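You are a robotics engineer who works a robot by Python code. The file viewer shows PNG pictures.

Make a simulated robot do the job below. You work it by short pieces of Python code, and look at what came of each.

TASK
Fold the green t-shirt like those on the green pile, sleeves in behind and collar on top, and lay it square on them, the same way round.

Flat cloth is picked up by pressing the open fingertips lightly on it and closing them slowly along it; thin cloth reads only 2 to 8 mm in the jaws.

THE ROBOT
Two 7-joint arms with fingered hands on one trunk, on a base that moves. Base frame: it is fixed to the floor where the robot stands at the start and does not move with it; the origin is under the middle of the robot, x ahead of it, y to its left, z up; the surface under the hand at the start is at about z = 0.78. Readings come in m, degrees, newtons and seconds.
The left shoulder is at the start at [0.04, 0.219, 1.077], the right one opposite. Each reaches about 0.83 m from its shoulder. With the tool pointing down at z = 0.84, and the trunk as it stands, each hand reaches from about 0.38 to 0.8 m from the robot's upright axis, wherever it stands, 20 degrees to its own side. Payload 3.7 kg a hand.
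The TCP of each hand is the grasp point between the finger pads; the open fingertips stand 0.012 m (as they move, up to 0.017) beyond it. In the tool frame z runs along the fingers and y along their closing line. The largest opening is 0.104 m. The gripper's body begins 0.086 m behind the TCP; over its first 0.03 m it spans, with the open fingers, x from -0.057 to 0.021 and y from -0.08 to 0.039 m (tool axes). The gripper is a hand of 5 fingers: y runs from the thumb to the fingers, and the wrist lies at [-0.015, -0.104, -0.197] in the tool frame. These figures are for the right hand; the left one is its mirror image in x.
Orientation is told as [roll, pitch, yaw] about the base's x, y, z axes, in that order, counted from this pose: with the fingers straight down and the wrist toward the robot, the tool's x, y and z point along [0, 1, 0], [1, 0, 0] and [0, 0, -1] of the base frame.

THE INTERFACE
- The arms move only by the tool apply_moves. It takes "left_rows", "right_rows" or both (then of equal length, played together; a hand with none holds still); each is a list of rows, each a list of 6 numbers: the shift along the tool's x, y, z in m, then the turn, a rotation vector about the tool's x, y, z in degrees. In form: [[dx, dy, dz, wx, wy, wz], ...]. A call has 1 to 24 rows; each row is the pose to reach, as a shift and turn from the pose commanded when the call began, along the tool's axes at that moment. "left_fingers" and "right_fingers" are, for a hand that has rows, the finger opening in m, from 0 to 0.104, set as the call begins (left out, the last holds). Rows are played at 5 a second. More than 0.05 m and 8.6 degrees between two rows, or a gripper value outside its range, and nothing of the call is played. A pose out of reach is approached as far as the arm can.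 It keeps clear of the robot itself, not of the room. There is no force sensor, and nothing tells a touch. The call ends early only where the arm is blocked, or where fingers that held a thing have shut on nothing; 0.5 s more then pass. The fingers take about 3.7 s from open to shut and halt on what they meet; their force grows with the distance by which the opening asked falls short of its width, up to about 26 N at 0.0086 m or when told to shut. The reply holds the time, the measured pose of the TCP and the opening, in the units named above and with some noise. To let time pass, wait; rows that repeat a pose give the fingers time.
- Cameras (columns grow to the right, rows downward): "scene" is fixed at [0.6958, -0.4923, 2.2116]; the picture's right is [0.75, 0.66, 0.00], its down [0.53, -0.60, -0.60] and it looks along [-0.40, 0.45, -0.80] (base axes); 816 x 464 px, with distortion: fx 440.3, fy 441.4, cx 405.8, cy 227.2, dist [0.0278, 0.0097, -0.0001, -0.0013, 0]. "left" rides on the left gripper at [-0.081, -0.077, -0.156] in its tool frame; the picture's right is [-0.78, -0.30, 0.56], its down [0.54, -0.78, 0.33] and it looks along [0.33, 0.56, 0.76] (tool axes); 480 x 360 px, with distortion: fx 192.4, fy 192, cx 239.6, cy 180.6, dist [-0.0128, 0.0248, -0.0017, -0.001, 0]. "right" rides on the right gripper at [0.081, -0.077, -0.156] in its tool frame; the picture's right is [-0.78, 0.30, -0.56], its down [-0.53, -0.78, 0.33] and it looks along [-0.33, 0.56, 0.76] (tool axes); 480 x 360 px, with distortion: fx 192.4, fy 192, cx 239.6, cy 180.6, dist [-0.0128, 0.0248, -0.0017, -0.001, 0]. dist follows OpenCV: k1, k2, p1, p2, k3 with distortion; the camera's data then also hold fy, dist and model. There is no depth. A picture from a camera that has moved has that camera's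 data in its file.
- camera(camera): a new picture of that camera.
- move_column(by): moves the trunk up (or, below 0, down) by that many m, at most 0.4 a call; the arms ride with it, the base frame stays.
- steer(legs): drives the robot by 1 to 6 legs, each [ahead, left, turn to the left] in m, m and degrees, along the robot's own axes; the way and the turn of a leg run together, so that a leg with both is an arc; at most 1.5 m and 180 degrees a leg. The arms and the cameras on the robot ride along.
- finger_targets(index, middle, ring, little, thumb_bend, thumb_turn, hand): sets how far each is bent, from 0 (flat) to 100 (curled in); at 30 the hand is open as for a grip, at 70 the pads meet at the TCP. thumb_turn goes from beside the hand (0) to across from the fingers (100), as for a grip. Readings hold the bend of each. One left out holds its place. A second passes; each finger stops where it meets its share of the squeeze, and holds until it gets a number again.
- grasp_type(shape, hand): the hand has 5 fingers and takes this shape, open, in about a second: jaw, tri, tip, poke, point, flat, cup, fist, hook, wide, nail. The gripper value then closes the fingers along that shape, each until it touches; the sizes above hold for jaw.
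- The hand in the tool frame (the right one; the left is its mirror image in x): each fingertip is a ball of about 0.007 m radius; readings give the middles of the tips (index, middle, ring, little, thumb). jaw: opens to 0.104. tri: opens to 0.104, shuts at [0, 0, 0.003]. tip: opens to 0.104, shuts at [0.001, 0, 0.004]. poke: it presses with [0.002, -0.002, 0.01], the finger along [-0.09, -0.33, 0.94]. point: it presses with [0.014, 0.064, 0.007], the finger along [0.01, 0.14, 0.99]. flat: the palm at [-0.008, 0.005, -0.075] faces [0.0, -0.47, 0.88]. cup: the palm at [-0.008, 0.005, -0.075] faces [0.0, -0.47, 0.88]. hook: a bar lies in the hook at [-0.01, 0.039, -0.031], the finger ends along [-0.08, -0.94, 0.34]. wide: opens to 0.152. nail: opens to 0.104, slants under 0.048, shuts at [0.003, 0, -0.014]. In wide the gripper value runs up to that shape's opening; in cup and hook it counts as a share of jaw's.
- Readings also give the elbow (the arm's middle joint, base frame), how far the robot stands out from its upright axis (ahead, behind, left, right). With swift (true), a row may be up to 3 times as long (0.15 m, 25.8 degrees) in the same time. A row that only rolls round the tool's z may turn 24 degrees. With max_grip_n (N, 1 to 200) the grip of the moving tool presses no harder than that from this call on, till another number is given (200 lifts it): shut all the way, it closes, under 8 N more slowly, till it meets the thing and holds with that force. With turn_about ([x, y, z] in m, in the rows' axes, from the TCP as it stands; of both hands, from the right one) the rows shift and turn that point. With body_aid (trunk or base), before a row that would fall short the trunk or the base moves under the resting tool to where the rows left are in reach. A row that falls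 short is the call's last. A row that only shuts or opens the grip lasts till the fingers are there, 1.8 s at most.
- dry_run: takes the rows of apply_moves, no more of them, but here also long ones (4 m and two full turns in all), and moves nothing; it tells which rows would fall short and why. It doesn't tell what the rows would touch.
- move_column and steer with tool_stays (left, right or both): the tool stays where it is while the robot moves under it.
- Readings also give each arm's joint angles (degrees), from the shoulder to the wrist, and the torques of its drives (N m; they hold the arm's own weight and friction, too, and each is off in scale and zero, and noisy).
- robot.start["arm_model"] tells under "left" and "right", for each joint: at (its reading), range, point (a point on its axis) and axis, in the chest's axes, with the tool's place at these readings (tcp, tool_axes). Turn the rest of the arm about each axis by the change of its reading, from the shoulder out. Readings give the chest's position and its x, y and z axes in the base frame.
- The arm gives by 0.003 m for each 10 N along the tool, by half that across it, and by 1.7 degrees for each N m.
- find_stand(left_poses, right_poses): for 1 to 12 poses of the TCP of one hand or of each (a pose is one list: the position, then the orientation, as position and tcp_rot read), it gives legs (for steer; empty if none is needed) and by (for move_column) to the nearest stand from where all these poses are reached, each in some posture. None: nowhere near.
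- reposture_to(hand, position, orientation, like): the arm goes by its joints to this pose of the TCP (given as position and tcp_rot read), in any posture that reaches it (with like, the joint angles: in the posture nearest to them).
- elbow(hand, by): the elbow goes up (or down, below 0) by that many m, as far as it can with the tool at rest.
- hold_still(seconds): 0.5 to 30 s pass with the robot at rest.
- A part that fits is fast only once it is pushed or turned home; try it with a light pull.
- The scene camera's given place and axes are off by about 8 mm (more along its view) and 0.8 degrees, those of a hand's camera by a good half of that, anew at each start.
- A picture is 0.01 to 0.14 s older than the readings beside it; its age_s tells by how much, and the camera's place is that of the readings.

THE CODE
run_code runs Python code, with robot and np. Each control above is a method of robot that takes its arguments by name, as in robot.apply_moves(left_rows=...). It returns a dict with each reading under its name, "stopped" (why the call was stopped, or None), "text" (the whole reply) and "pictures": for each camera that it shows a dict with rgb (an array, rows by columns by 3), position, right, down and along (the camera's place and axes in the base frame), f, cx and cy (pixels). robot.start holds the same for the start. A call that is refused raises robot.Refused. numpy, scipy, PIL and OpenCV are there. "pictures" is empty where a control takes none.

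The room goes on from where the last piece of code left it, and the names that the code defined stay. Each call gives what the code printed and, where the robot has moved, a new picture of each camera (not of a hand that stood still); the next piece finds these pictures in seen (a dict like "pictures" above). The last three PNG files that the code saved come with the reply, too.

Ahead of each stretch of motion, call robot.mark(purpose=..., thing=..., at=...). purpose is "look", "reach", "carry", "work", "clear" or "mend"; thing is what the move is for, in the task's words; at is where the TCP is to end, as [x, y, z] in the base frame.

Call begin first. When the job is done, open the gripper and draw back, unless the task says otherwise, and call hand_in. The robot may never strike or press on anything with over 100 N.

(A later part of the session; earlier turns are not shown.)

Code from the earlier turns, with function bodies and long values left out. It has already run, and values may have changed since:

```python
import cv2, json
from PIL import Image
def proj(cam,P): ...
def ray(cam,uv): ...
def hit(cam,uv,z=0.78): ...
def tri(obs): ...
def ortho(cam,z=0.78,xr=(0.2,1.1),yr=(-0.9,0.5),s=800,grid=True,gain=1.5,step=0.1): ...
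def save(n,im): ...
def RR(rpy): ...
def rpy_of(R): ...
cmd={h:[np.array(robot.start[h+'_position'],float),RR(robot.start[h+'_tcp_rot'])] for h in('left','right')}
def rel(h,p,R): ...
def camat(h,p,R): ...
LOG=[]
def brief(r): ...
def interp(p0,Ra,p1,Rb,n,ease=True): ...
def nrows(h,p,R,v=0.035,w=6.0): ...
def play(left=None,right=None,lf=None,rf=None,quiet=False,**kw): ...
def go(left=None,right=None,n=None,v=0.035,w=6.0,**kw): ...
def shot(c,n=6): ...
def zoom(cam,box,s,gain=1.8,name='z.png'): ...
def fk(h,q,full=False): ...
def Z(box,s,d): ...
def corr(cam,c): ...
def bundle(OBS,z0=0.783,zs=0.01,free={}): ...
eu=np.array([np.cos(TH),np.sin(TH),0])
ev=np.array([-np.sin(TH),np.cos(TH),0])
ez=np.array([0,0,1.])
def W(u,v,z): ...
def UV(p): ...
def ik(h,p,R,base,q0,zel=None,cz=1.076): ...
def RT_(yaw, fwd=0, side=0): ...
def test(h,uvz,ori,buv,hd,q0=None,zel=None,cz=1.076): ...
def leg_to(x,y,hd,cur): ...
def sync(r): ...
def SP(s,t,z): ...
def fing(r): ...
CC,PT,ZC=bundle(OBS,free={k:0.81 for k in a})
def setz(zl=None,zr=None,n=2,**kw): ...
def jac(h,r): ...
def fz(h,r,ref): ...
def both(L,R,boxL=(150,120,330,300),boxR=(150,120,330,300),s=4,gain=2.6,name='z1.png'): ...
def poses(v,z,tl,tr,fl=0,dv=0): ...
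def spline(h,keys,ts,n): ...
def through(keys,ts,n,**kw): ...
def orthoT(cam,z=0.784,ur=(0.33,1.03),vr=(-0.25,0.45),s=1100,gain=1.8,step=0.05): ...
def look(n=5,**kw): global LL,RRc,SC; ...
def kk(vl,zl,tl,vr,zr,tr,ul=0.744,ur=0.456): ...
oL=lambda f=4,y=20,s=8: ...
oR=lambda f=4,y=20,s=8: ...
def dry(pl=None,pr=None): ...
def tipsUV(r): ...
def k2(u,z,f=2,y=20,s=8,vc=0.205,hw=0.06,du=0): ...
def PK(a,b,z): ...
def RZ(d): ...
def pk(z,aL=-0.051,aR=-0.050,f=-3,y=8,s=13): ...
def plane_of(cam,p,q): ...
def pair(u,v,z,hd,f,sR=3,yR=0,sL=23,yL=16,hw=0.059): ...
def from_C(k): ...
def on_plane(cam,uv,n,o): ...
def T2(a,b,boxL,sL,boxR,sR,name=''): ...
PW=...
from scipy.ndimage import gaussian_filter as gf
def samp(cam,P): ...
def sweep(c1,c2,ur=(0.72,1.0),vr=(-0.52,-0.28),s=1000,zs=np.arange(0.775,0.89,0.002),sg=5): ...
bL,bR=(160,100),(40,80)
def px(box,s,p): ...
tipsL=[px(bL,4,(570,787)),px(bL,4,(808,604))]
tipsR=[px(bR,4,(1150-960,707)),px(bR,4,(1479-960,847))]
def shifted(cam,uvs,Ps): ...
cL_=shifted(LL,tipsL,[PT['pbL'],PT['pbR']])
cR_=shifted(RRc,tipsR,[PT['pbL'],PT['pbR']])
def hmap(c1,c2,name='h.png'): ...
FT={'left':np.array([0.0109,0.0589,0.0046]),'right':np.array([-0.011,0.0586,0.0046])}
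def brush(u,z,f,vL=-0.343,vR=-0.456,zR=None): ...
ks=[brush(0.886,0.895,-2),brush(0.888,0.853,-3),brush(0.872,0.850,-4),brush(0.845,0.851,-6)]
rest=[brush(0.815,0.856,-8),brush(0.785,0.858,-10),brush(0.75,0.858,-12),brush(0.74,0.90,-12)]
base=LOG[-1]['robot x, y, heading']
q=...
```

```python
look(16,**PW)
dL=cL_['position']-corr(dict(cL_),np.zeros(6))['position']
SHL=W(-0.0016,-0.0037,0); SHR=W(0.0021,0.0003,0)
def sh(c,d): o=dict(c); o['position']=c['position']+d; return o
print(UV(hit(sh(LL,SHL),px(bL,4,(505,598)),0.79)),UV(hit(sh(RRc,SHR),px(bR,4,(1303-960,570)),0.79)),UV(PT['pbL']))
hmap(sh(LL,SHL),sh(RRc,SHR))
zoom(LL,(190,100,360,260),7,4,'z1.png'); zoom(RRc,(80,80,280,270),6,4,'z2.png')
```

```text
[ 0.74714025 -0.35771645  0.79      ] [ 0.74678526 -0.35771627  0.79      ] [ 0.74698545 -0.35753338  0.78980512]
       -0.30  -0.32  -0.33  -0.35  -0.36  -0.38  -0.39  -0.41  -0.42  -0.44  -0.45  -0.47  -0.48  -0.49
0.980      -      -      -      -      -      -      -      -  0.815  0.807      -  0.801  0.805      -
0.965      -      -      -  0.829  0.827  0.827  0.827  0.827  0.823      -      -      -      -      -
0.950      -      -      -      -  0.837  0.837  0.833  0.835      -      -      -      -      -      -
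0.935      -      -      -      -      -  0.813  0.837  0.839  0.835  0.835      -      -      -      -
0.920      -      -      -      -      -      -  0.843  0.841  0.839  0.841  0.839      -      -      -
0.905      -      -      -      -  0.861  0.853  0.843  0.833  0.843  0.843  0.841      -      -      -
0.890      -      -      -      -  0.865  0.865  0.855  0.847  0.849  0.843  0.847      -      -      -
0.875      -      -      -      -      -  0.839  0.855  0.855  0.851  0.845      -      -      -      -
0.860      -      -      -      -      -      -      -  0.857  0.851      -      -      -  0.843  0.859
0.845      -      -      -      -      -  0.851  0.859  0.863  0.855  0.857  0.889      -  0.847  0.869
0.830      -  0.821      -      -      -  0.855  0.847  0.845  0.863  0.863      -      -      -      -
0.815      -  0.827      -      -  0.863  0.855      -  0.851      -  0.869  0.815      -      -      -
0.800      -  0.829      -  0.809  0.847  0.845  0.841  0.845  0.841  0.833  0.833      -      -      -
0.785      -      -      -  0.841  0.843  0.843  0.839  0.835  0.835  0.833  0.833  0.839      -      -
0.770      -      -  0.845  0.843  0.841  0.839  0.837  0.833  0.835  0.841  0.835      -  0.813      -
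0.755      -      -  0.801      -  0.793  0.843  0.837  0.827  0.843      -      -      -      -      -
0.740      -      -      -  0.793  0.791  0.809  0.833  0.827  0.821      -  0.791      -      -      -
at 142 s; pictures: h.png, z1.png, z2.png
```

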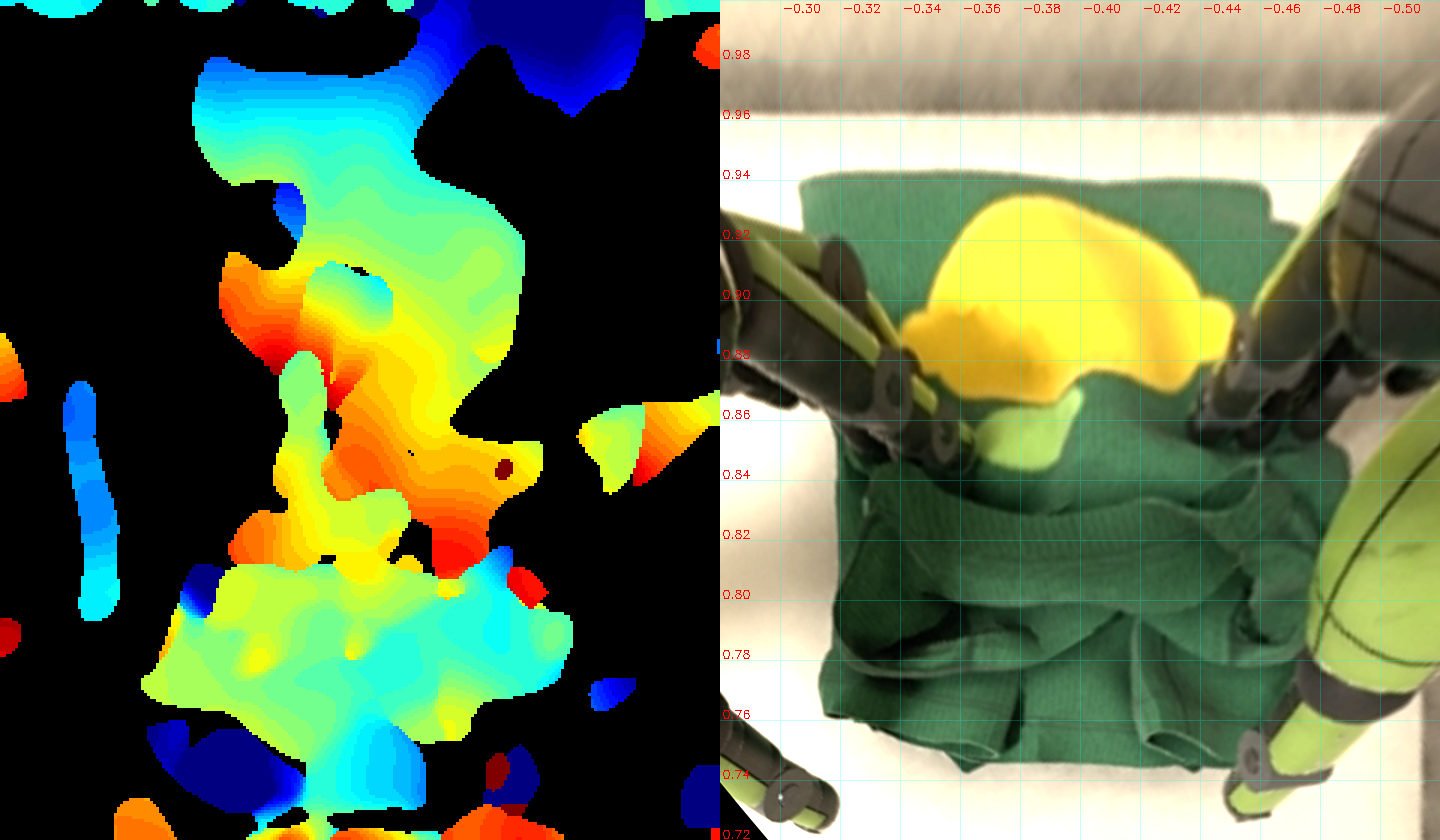

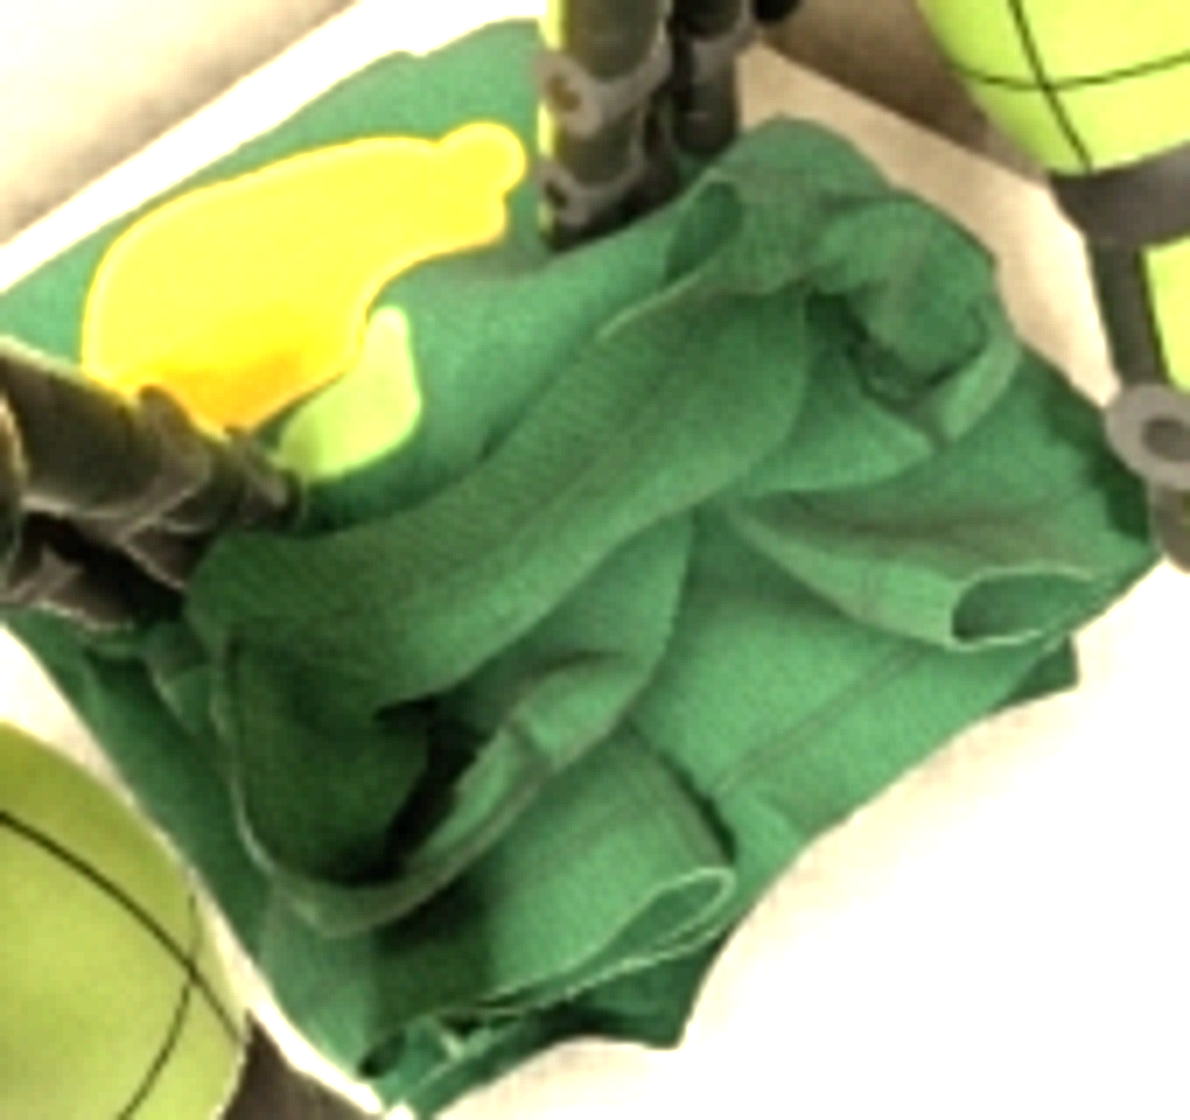

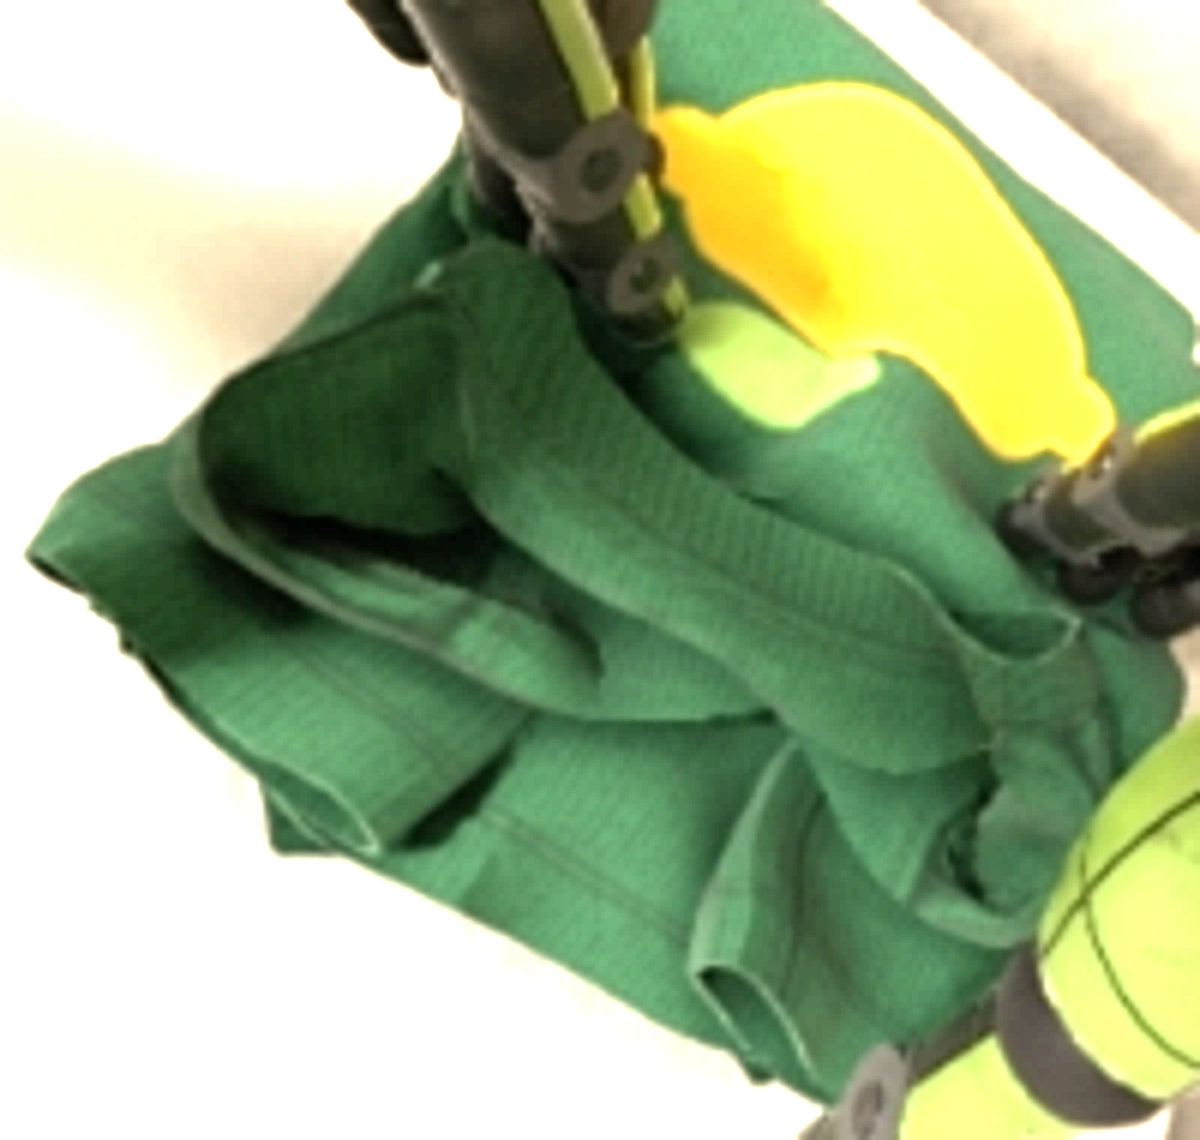

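```python
def T3(a,b,name,boxL=(190,100),sL=7,boxR=(80,80),sR=6):
    P,e=tri([(sh(LL,SHL),px(boxL,sL,a)),(sh(RRc,SHR),px(boxR,sR,b))]); print(name,UV(P).round(3),e)
T3((720,176),(1077,622),'tip R'); T3((668,275),(950,612),'tip R inner'); T3((210,545),(482,243),'tip L'); T3((235,628),(452,302),'seam L')
T3((400,310),(878,368),'leaf end'); T3((372,718),(432,470),'pocket L'); T3((530,740),(450,635),'armhole seam'); T3((805,285),(985,745),'seam R'); T3((932,438),(905,900),'R corner')
T3((522,160),(1113,425),'nub R')
```

```text
tip R [ 0.828 -0.449  0.872] [array([-0.9, -0.4]), array([-0.2,  1.1])]
tip R inner [ 0.813 -0.425  0.877] [array([-0.3, -0.1]), array([-0. ,  0.3])]
tip L [ 0.811 -0.343  0.894] [array([-0.2, -0.1]), array([-0. ,  0.3])]
seam L [ 0.813 -0.34   0.873] [array([-0.3, -0.2]), array([-0.1,  0.5])]
leaf end [ 0.853 -0.398  0.864] [array([-1. , -0.7]), array([-0.3,  1.3])]
pocket L [ 0.798 -0.349  0.854] [array([-0.2, -0.1]), array([-0. ,  0.3])]
armhole seam [ 0.778 -0.364  0.854] [array([0.5, 0.2]), array([ 0. , -0.6])]
seam R [ 0.802 -0.442  0.868] [array([0.3, 0.1]), array([ 0. , -0.3])]
R corner [ 0.782 -0.452  0.838] [array([0.4, 0.1]), array([-0. , -0.4])]
nub R [ 0.896 -0.455  0.836] [array([-2.3, -2.2]), array([-1.5,  3.1])]
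at 142 s; pictures: none, as the robot has not moved
```

```python
ks=[brush(0.848,0.869,-7,vR=-0.455),brush(0.82,0.869,-10,vR=-0.455),brush(0.785,0.868,-15,vR=-0.455),brush(0.755,0.860,-20,vR=-0.455),brush(0.728,0.858,-24,vR=-0.455),brush(0.735,0.905,-22,vR=-0.453)]
base=LOG[-1]['robot x, y, heading']; q=np.array(LOG[-1]['right_joint angles'])
for k in ks:
    q,e,pts=ik('right',*k[1],base,q); print(round(e,4),q.round(0),UV(pts[3]).round(3),UV(pts[5]).round(3))
if dry([k[0] for k in ks],[k[1] for k in ks]):
    robot.mark(purpose='work',thing='the green t-shirt: turn its collar down flat',at=ks[-2][0][0].round(3).tolist())
    r=through(ks,[2.5,5,8,11,13.5,17],17); tipsUV(r); print(UV(np.array(r['right_elbow'])))
    look(10,**PW); both(LL,RRc,(140,0,400,240),(40,0,300,240),3,3.4)
```

```text
0.0 [ 86.  30. -77.  53.  86. -66.  -2.] [ 0.425 -0.445  1.06 ] [ 0.715 -0.475  1.089]
0.0 [ 86.  34. -78.  60.  86. -70.   1.] [ 0.407 -0.458  1.063] [ 0.699 -0.475  1.095]
0.0 [ 87.  37. -79.  65.  87. -75.   3.] [ 0.393 -0.468  1.069] [ 0.684 -0.475  1.104]
0.0 [ 88.  39. -80.  68.  88. -80.   5.] [ 0.383 -0.474  1.071] [ 0.675 -0.475  1.105]
0.0 [ 88.  41. -81.  71.  89. -84.   6.] [ 0.374 -0.479  1.073] [ 0.665 -0.474  1.108]
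0.0 [ 93.  40. -80.  70.  90. -87.   6.] [ 0.376 -0.477  1.092] [ 0.664 -0.472  1.153]
every row is in reach
t=147.7 stopped=None
 left: p=[0.5965, -0.4654, 0.928] rot=[-26.3, 13.9, -31.1] w=0.0959 elbow=[0.676, -0.089, 1.0003] q=[74.5, -0.6, -61.2, 83.0, 48.7, -89.0, 87.6]
 right: p=[0.5793, -0.5765, 0.9322] rot=[4.0, 22.0, -11.0] w=0.0991 elbow=[0.2669, -0.545, 1.0958] q=[93.9, 40.9, -81.2, 71.0, 90.9, -86.4, 6.6]
 base=[0.279, -0.0429, -36.8] chest=[0.2797, -0.0434, 1.075] out=[0.65, 0.39, 0.28, 0.48]
left [[0.73, -0.3557, 0.9141], [0.7344, -0.3415, 0.9057], [0.7401, -0.3264, 0.9027], [0.6263, -0.3133, 0.9412]]
right [[0.7397, -0.4361, 0.9083], [0.74, -0.4541, 0.9062], [0.7421, -0.4707, 0.9084], [0.6305, -0.4448, 0.9527]]
[ 0.37437947 -0.47759881  1.0958    ]
at 150 s; pictures: scene, right, left, o1.png, o2.png, z1.png
```

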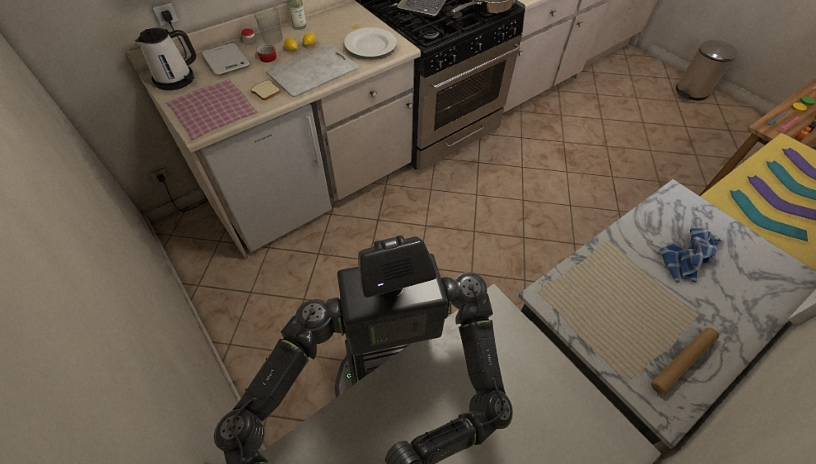

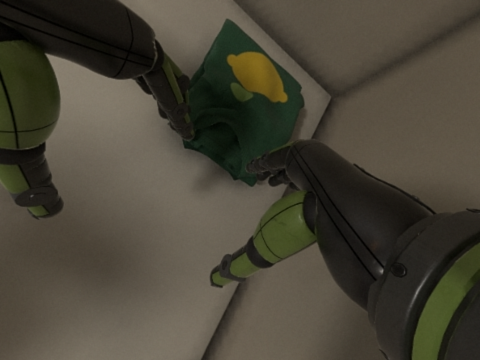

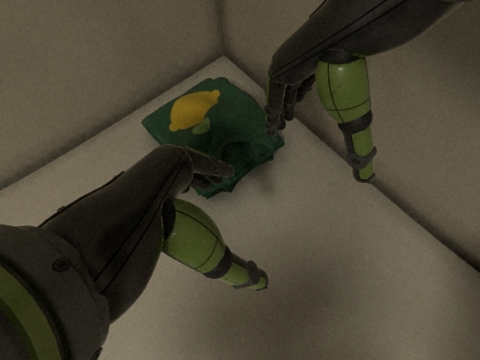

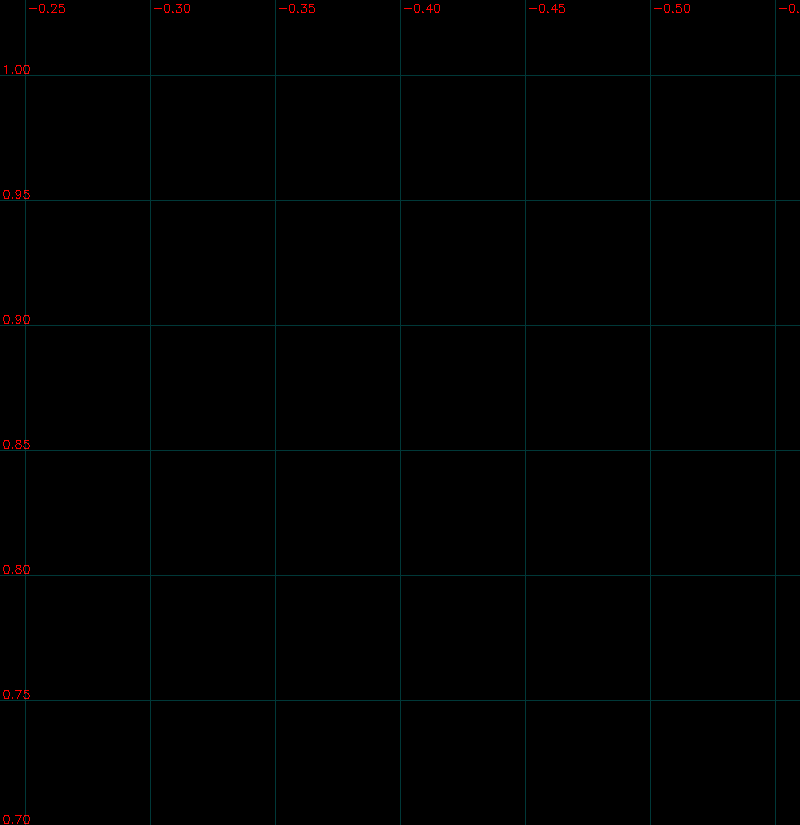

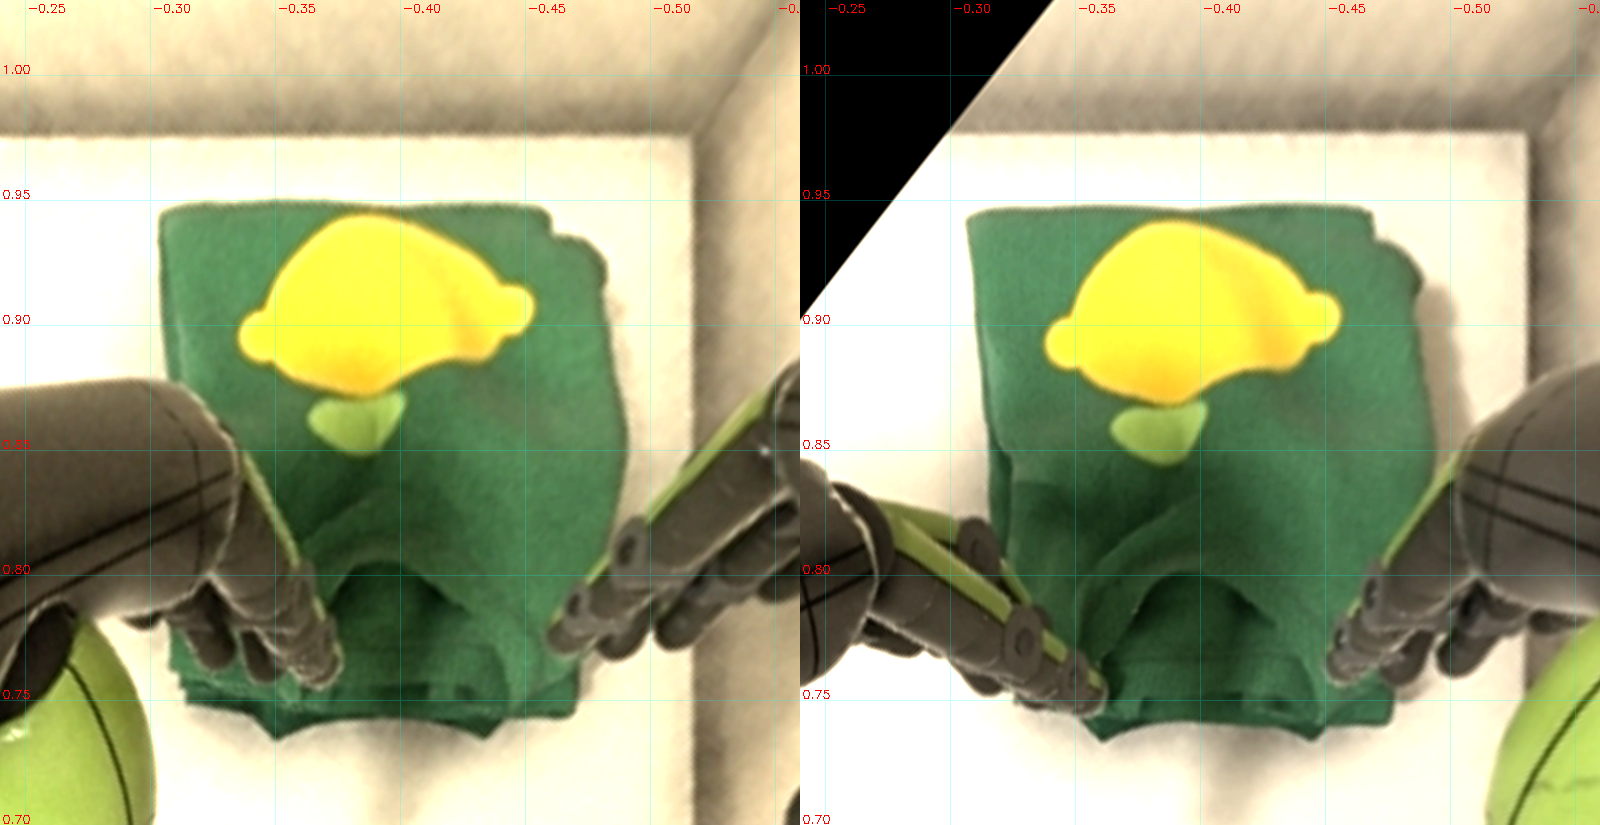

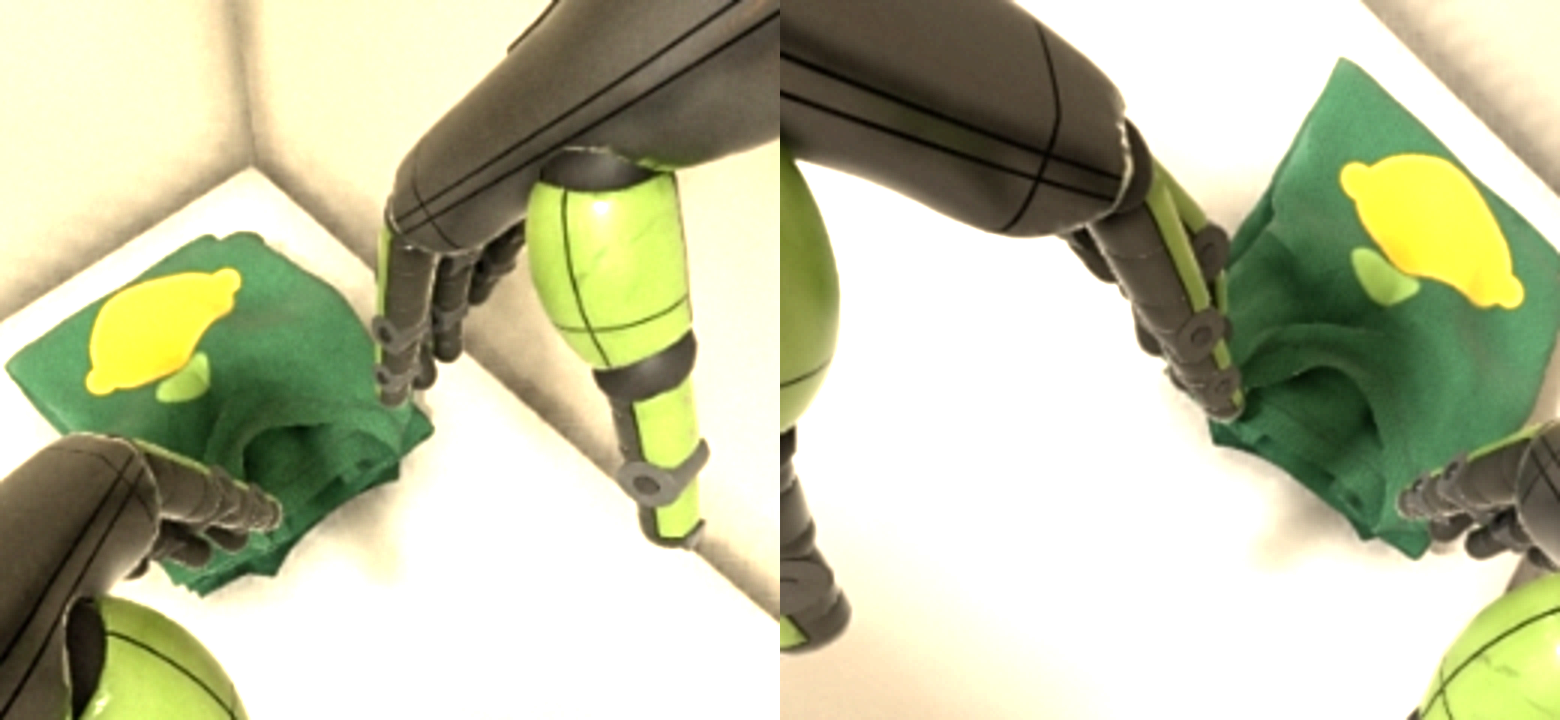

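```python
print(PW)
look(3,**PW)
```

```text
{'ur': (0.7, 1.03), 'vr': (-0.56, -0.24), 's': 2500, 'z': 0.838, 'gain': 3.0}
at 152 s; pictures: o1.png, o2.png, z1.png
```

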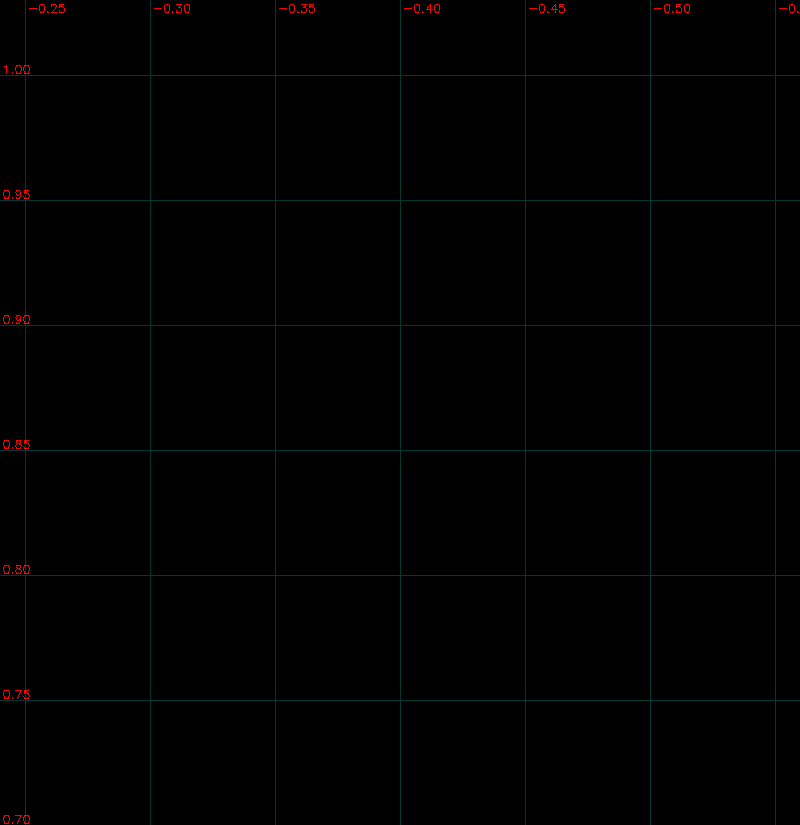

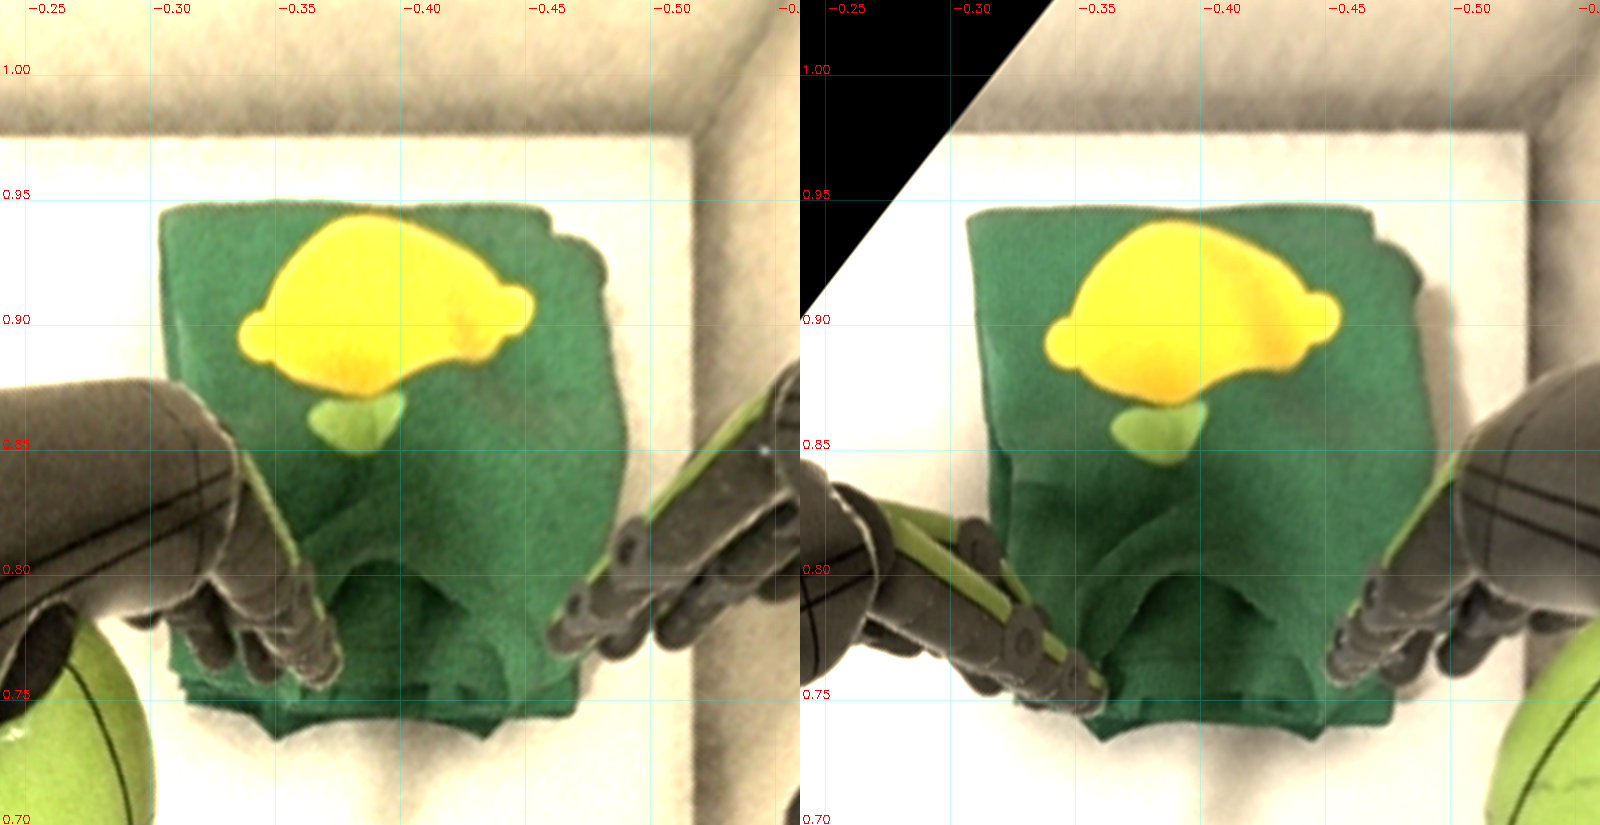

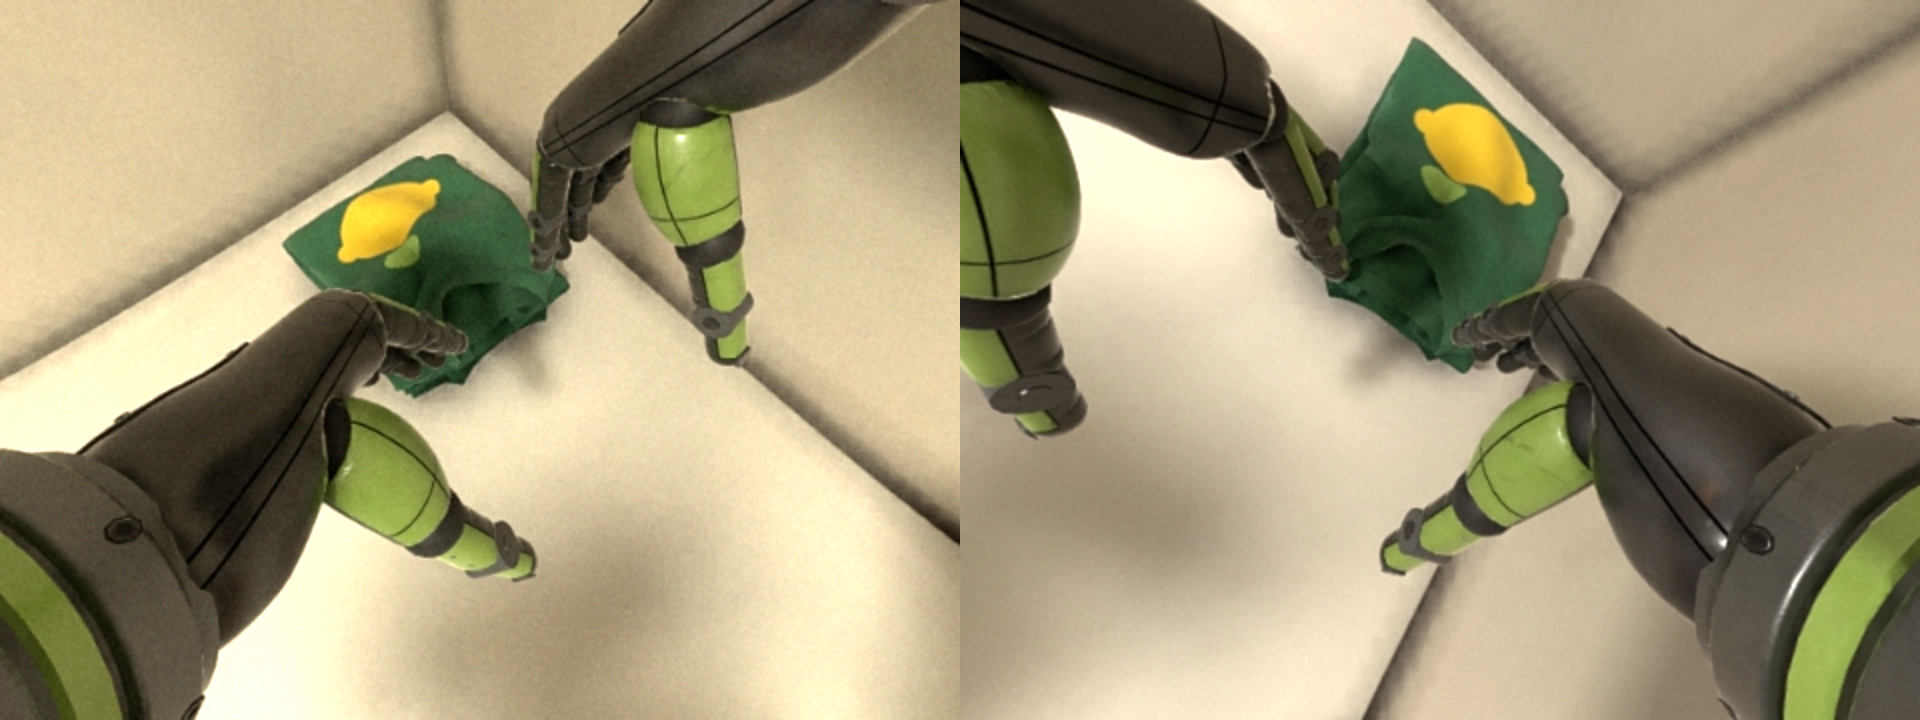

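```python
look(8,**PW)
hmap(sh(LL,SHL),sh(RRc,SHR))
both(LL,RRc,(120,60,300,220),(160,10,340,200),5,3.2) if False else None
for nm,c,b in(('a.png',LL,(120,60,300,220)),('b.png',RRc,(160,10,340,200))):
    im=Image.fromarray(c['rgb']).crop(b); im=np.array(im.resize((im.width*6,im.height*6),Image.BICUBIC)).astype(float)
    save(nm,np.clip(255*(im*2.2/255)**0.65,0,255).astype(np.uint8))
```

```text
-0.30  -0.32  -0.33  -0.35  -0.36  -0.38  -0.39  -0.41  -0.42  -0.44  -0.45  -0.47  -0.48  -0.49
0.980      -  0.817  0.809  0.803  0.811  0.815  0.813  0.807      -      -  0.801  0.797  0.797  0.805
0.965      -  0.831  0.813  0.813  0.821  0.825  0.817  0.815      -      -      -  0.807  0.805  0.817
0.950      -      -  0.825  0.827  0.833  0.835  0.821  0.823  0.825  0.823      -      -  0.817  0.825
0.935  0.833  0.831  0.837      -      -      -  0.831  0.831  0.831  0.833  0.831      -  0.827  0.825
0.920  0.827  0.829      -  0.845  0.853  0.847  0.845  0.843  0.837  0.839  0.839  0.835  0.831  0.829
0.905  0.827  0.831      -  0.853  0.863  0.857      -  0.823  0.823  0.841  0.843  0.843  0.835  0.829
0.890      -  0.833  0.847  0.841  0.839  0.833  0.829  0.843  0.845  0.847  0.849  0.845  0.837  0.831
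0.875      -      -  0.847  0.837  0.839  0.837  0.851  0.861  0.845  0.851  0.853      -  0.839  0.835
0.860      -      -      -  0.849  0.849  0.843  0.873  0.855  0.855  0.857      -      -  0.841  0.837
0.845      -      -      -      -  0.853  0.849  0.855  0.859      -      -      -      -  0.845      -
0.830      -      -      -      -      -  0.839  0.853      -      -      -      -      -      -      -
0.815      -      -      -      -      -  0.857  0.845  0.837      -      -      -      -      -      -
0.800      -      -      -      -      -  0.871  0.851  0.845  0.841      -      -      -      -      -
0.785      -      -      -      -      -  0.857  0.857  0.843  0.843  0.847      -      -      -      -
0.770      -      -      -      -      -      -      -  0.845  0.847  0.847      -      -      -      -
0.755      -  0.789  0.797  0.789  0.787  0.797  0.793  0.807  0.805  0.837  0.789  0.825  0.821  0.813
0.740      -      -      -  0.793  0.791  0.807  0.799  0.811  0.809  0.797  0.789  0.829  0.823  0.815
at 156 s; pictures: h.png, a.png, b.png
```

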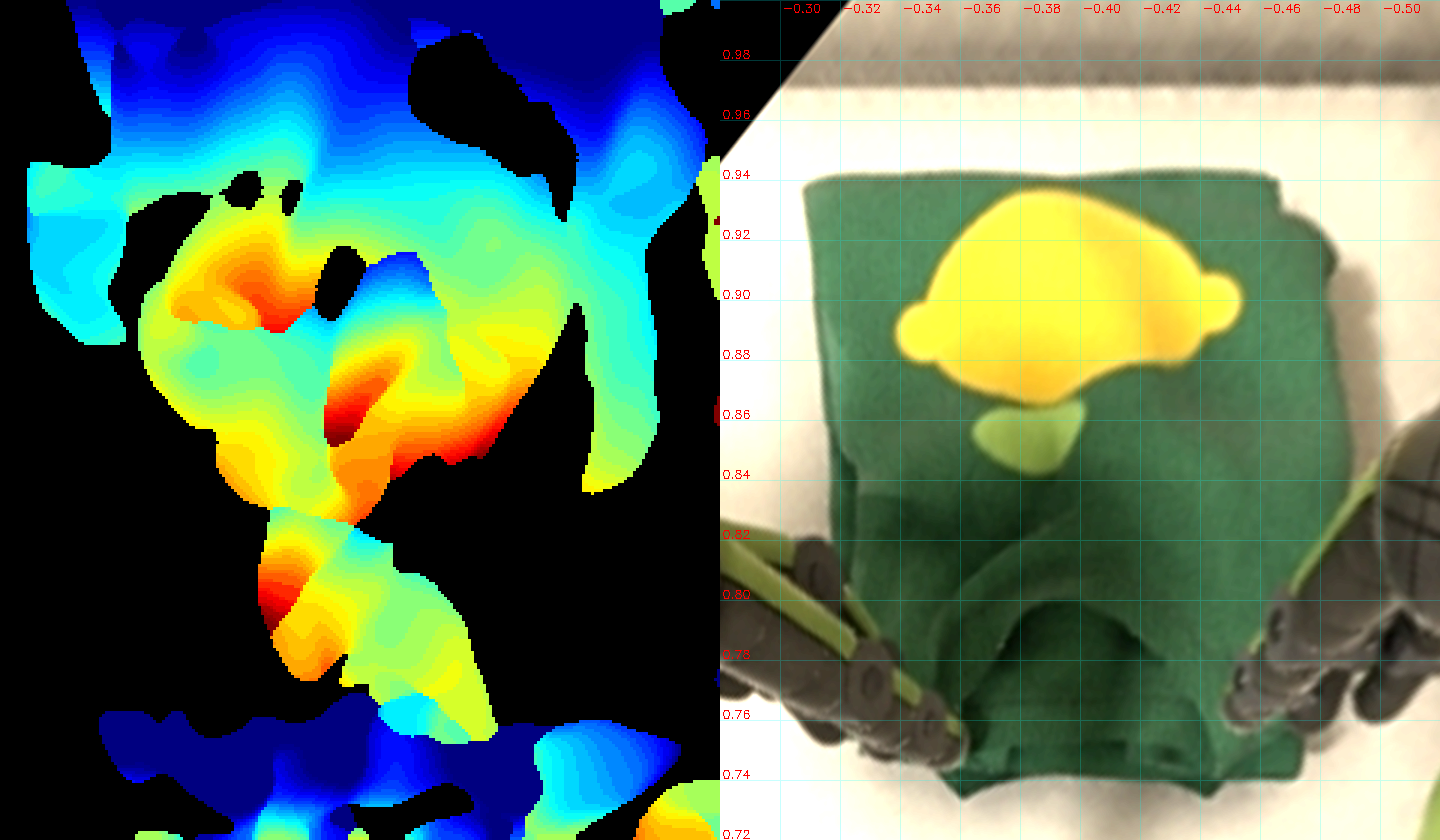

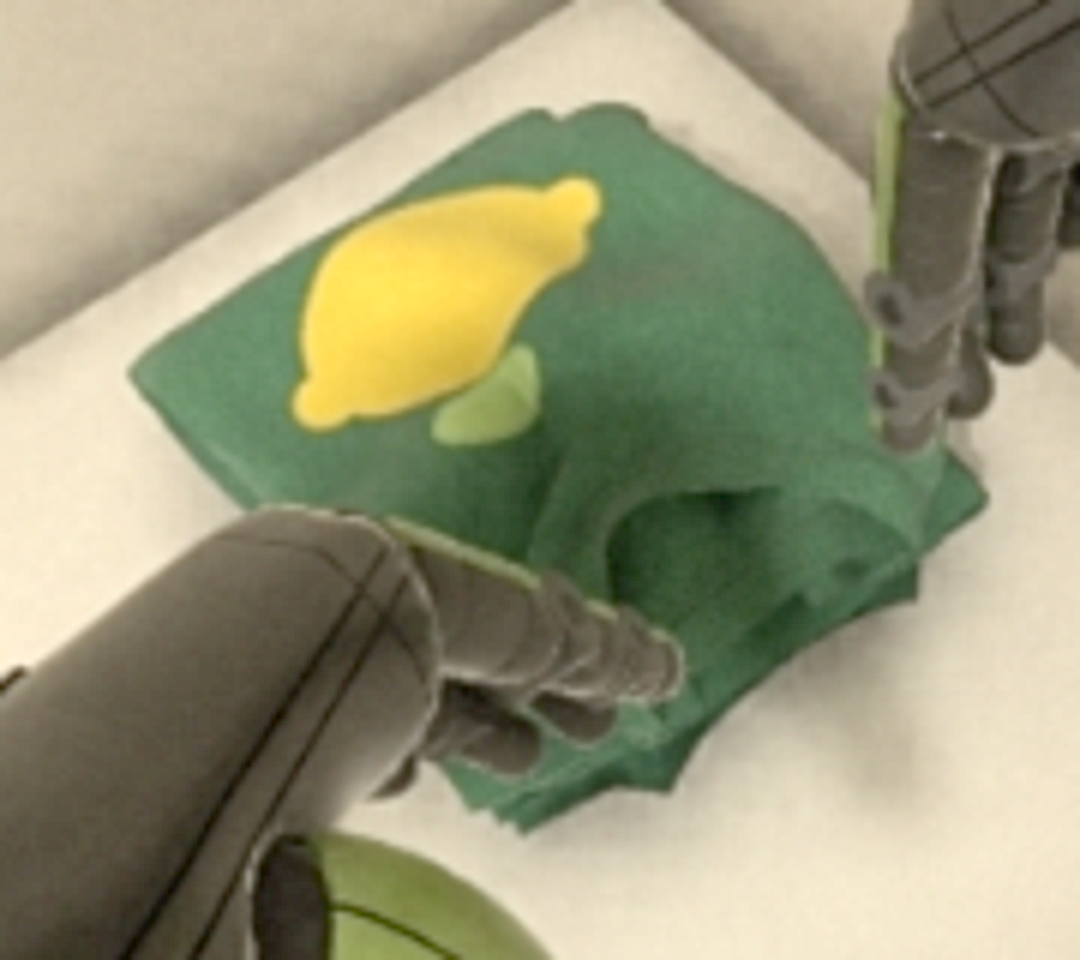

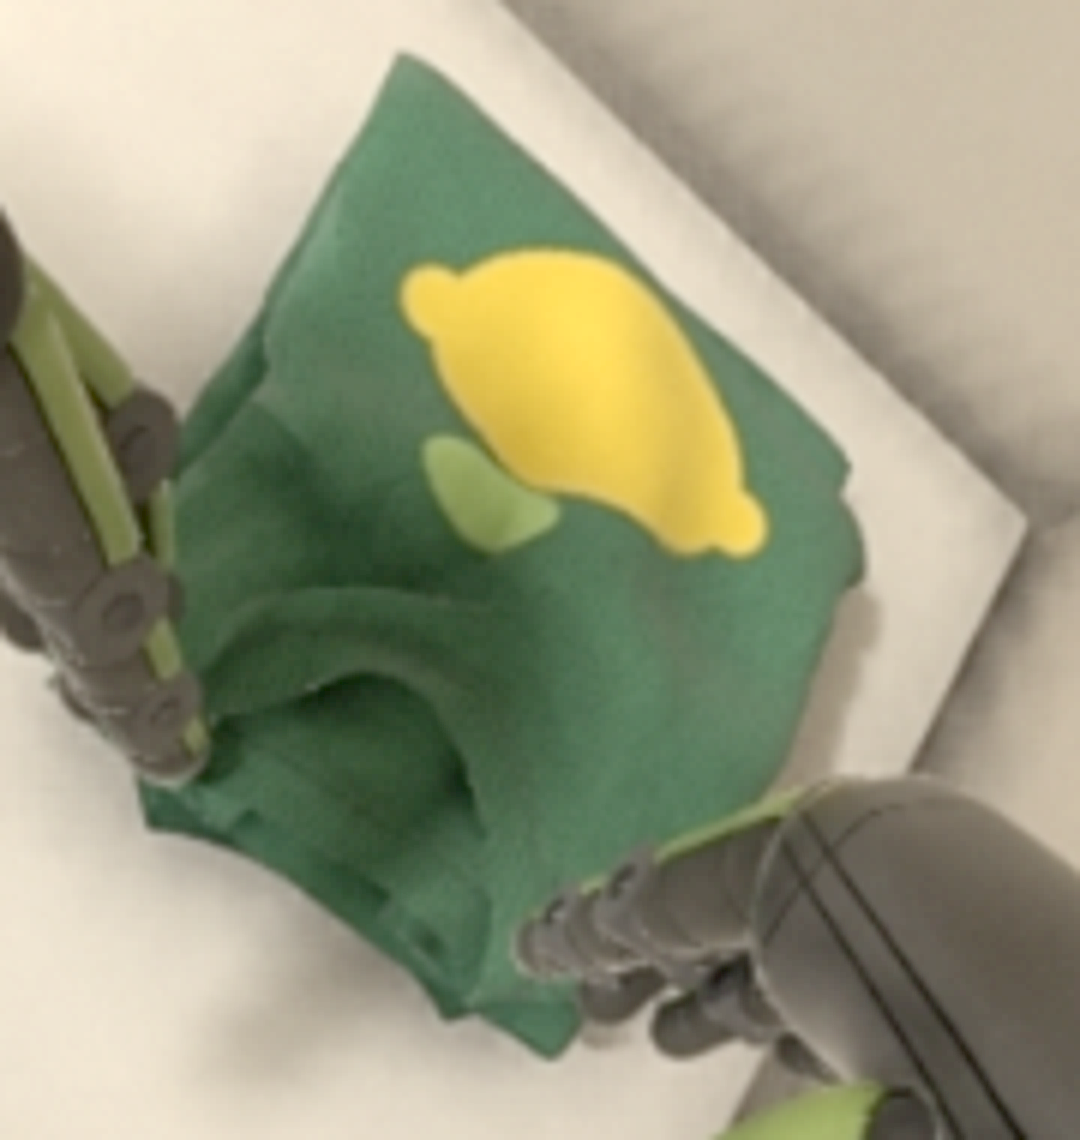

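```python
r0=robot.camera(camera='left')
print({k:v for k,v in r0.items() if k not in('pictures','text')})
for h in cmd: print(h,UV(cmd[h][0]))
tL=(cmd['left'][0]+ev*0.21+eu*0.02-ez*0.03,cmd['left'][1])
tR=(cmd['right'][0]+ev*0.07-eu*0.02+ez*0.15,cmd['right'][1])
print(UV(tL[0]),UV(tR[0]))
```

```text
{'stopped': None, 'taken': ''}
left [ 0.68041454 -0.33210512  0.92760329]
right [ 0.68649552 -0.44326252  0.93191805]
[ 0.70041454 -0.12210512  0.89760329] [ 0.66649552 -0.37326252  1.08191805]
at 158 s; pictures: none, as the robot has not moved
```

```python
r=LOG[-1]; brief(r)
base=np.array(r['robot x, y, heading'],float)
n=8
PL=interp(*cmd['left'],*tL,n); PR=interp(*cmd['right'],*tR,n)
dry(PL,PR)
for h,P in(('left',PL),('right',PR)):
    q=np.array(r[h+'_joint angles'],float)
    for p,R in P[1::2]:
        q,e,pts=ik(h,p,R,base,q)
        print(h,round(e,4),q.round(0),'elbow',UV(pts[3]).round(3),'wrist',UV(pts[5]).round(3))
```

```text
t=147.7 stopped=None
 left: p=[0.5965, -0.4654, 0.928] rot=[-26.3, 13.9, -31.1] w=0.0959 elbow=[0.676, -0.089, 1.0003] q=[74.5, -0.6, -61.2, 83.0, 48.7, -89.0, 87.6]
 right: p=[0.5793, -0.5765, 0.9322] rot=[4.0, 22.0, -11.0] w=0.0991 elbow=[0.2669, -0.545, 1.0958] q=[93.9, 40.9, -81.2, 71.0, 90.9, -86.4, 6.6]
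 base=[0.279, -0.0429, -36.8] chest=[0.2797, -0.0434, 1.075] out=[0.65, 0.39, 0.28, 0.48]
every row is in reach
left 0.0 [ 72.   6. -60.  92.  49. -91.  88.] elbow [0.692 0.088 0.986] wrist [ 0.66  -0.175  1.112]
left 0.0 [ 68.  17. -58. 105.  52. -92.  89.] elbow [0.703 0.147 0.969] wrist [ 0.666 -0.112  1.103]
left 0.0 [ 63.  28. -55. 115.  55. -92.  88.] elbow [0.703 0.21  0.958] wrist [ 0.672 -0.048  1.094]
left 0.0 [ 60.  35. -52. 121.  57. -91.  86.] elbow [0.697 0.254 0.955] wrist [ 0.676 -0.007  1.088]
right 0.0 [ 96.  40. -81.  72.  92. -89.   9.] elbow [ 0.376 -0.476  1.109] wrist [ 0.66  -0.459  1.182]
right 0.0 [101.  39. -79.  73.  94. -94.  12.] elbow [ 0.379 -0.471  1.13 ] wrist [ 0.654 -0.437  1.228]
right 0.0 [105.  37. -78.  73.  96. -98.  15.] elbow [ 0.384 -0.463  1.152] wrist [ 0.647 -0.416  1.273]
right 0.0 [ 109.   35.  -77.   72.   98. -101.   17.] elbow [ 0.388 -0.455  1.168] wrist [ 0.644 -0.402  1.303]
at 160 s; pictures: scene
```

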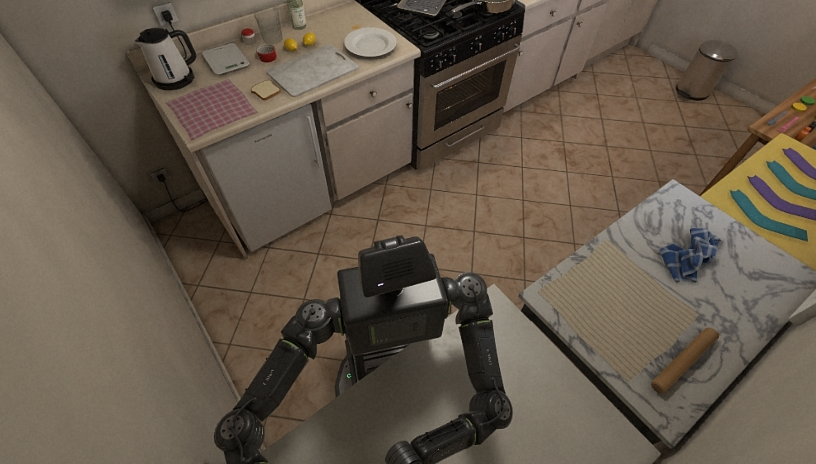

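```python
robot.mark(purpose="clear",thing="green t-shirt",at=[float(x) for x in tL[0]])
r=play(PL,PR)
look(6,**PW)
im=Image.fromarray(LL['rgb']); 
for nm,c in(('a.png',LL),('b.png',RRc)):
    p=proj(c,W(0.86,-0.4,0.83)); print(p)
    b=(int(p[0]-80),int(p[1]-70),int(p[0]+80),int(p[1]+70))
    im=Image.fromarray(c['rgb']).crop(b); im=np.array(im.resize((im.width*7,im.height*7),Image.BICUBIC)).astype(float)
    save(nm,np.clip(255*(im*2.2/255)**0.65,0,255).astype(np.uint8))
```

```text
t=161.9 stopped=None
 left: p=[0.6597, -0.2642, 0.8982] rot=[-26.3, 13.9, -31.1] w=0.0959 elbow=[0.7352, 0.104, 0.9529] q=[60.5, 35.0, -51.8, 120.9, 57.6, -91.9, 86.4]
 right: p=[0.575, -0.5027, 1.0816] rot=[3.9, 22.1, -10.9] w=0.0991 elbow=[0.285, -0.5251, 1.1679] q=[109.1, 34.9, -77.1, 72.2, 97.7, -101.8, 17.1]
 base=[0.279, -0.0429, -36.8] chest=[0.28, -0.0422, 1.074] out=[0.6, 0.39, 0.46, 0.46]
[307.63042484  56.36107992]
[249.8607184  139.68075719]
at 163 s; pictures: scene, right, left, z1.png, a.png, b.png
```

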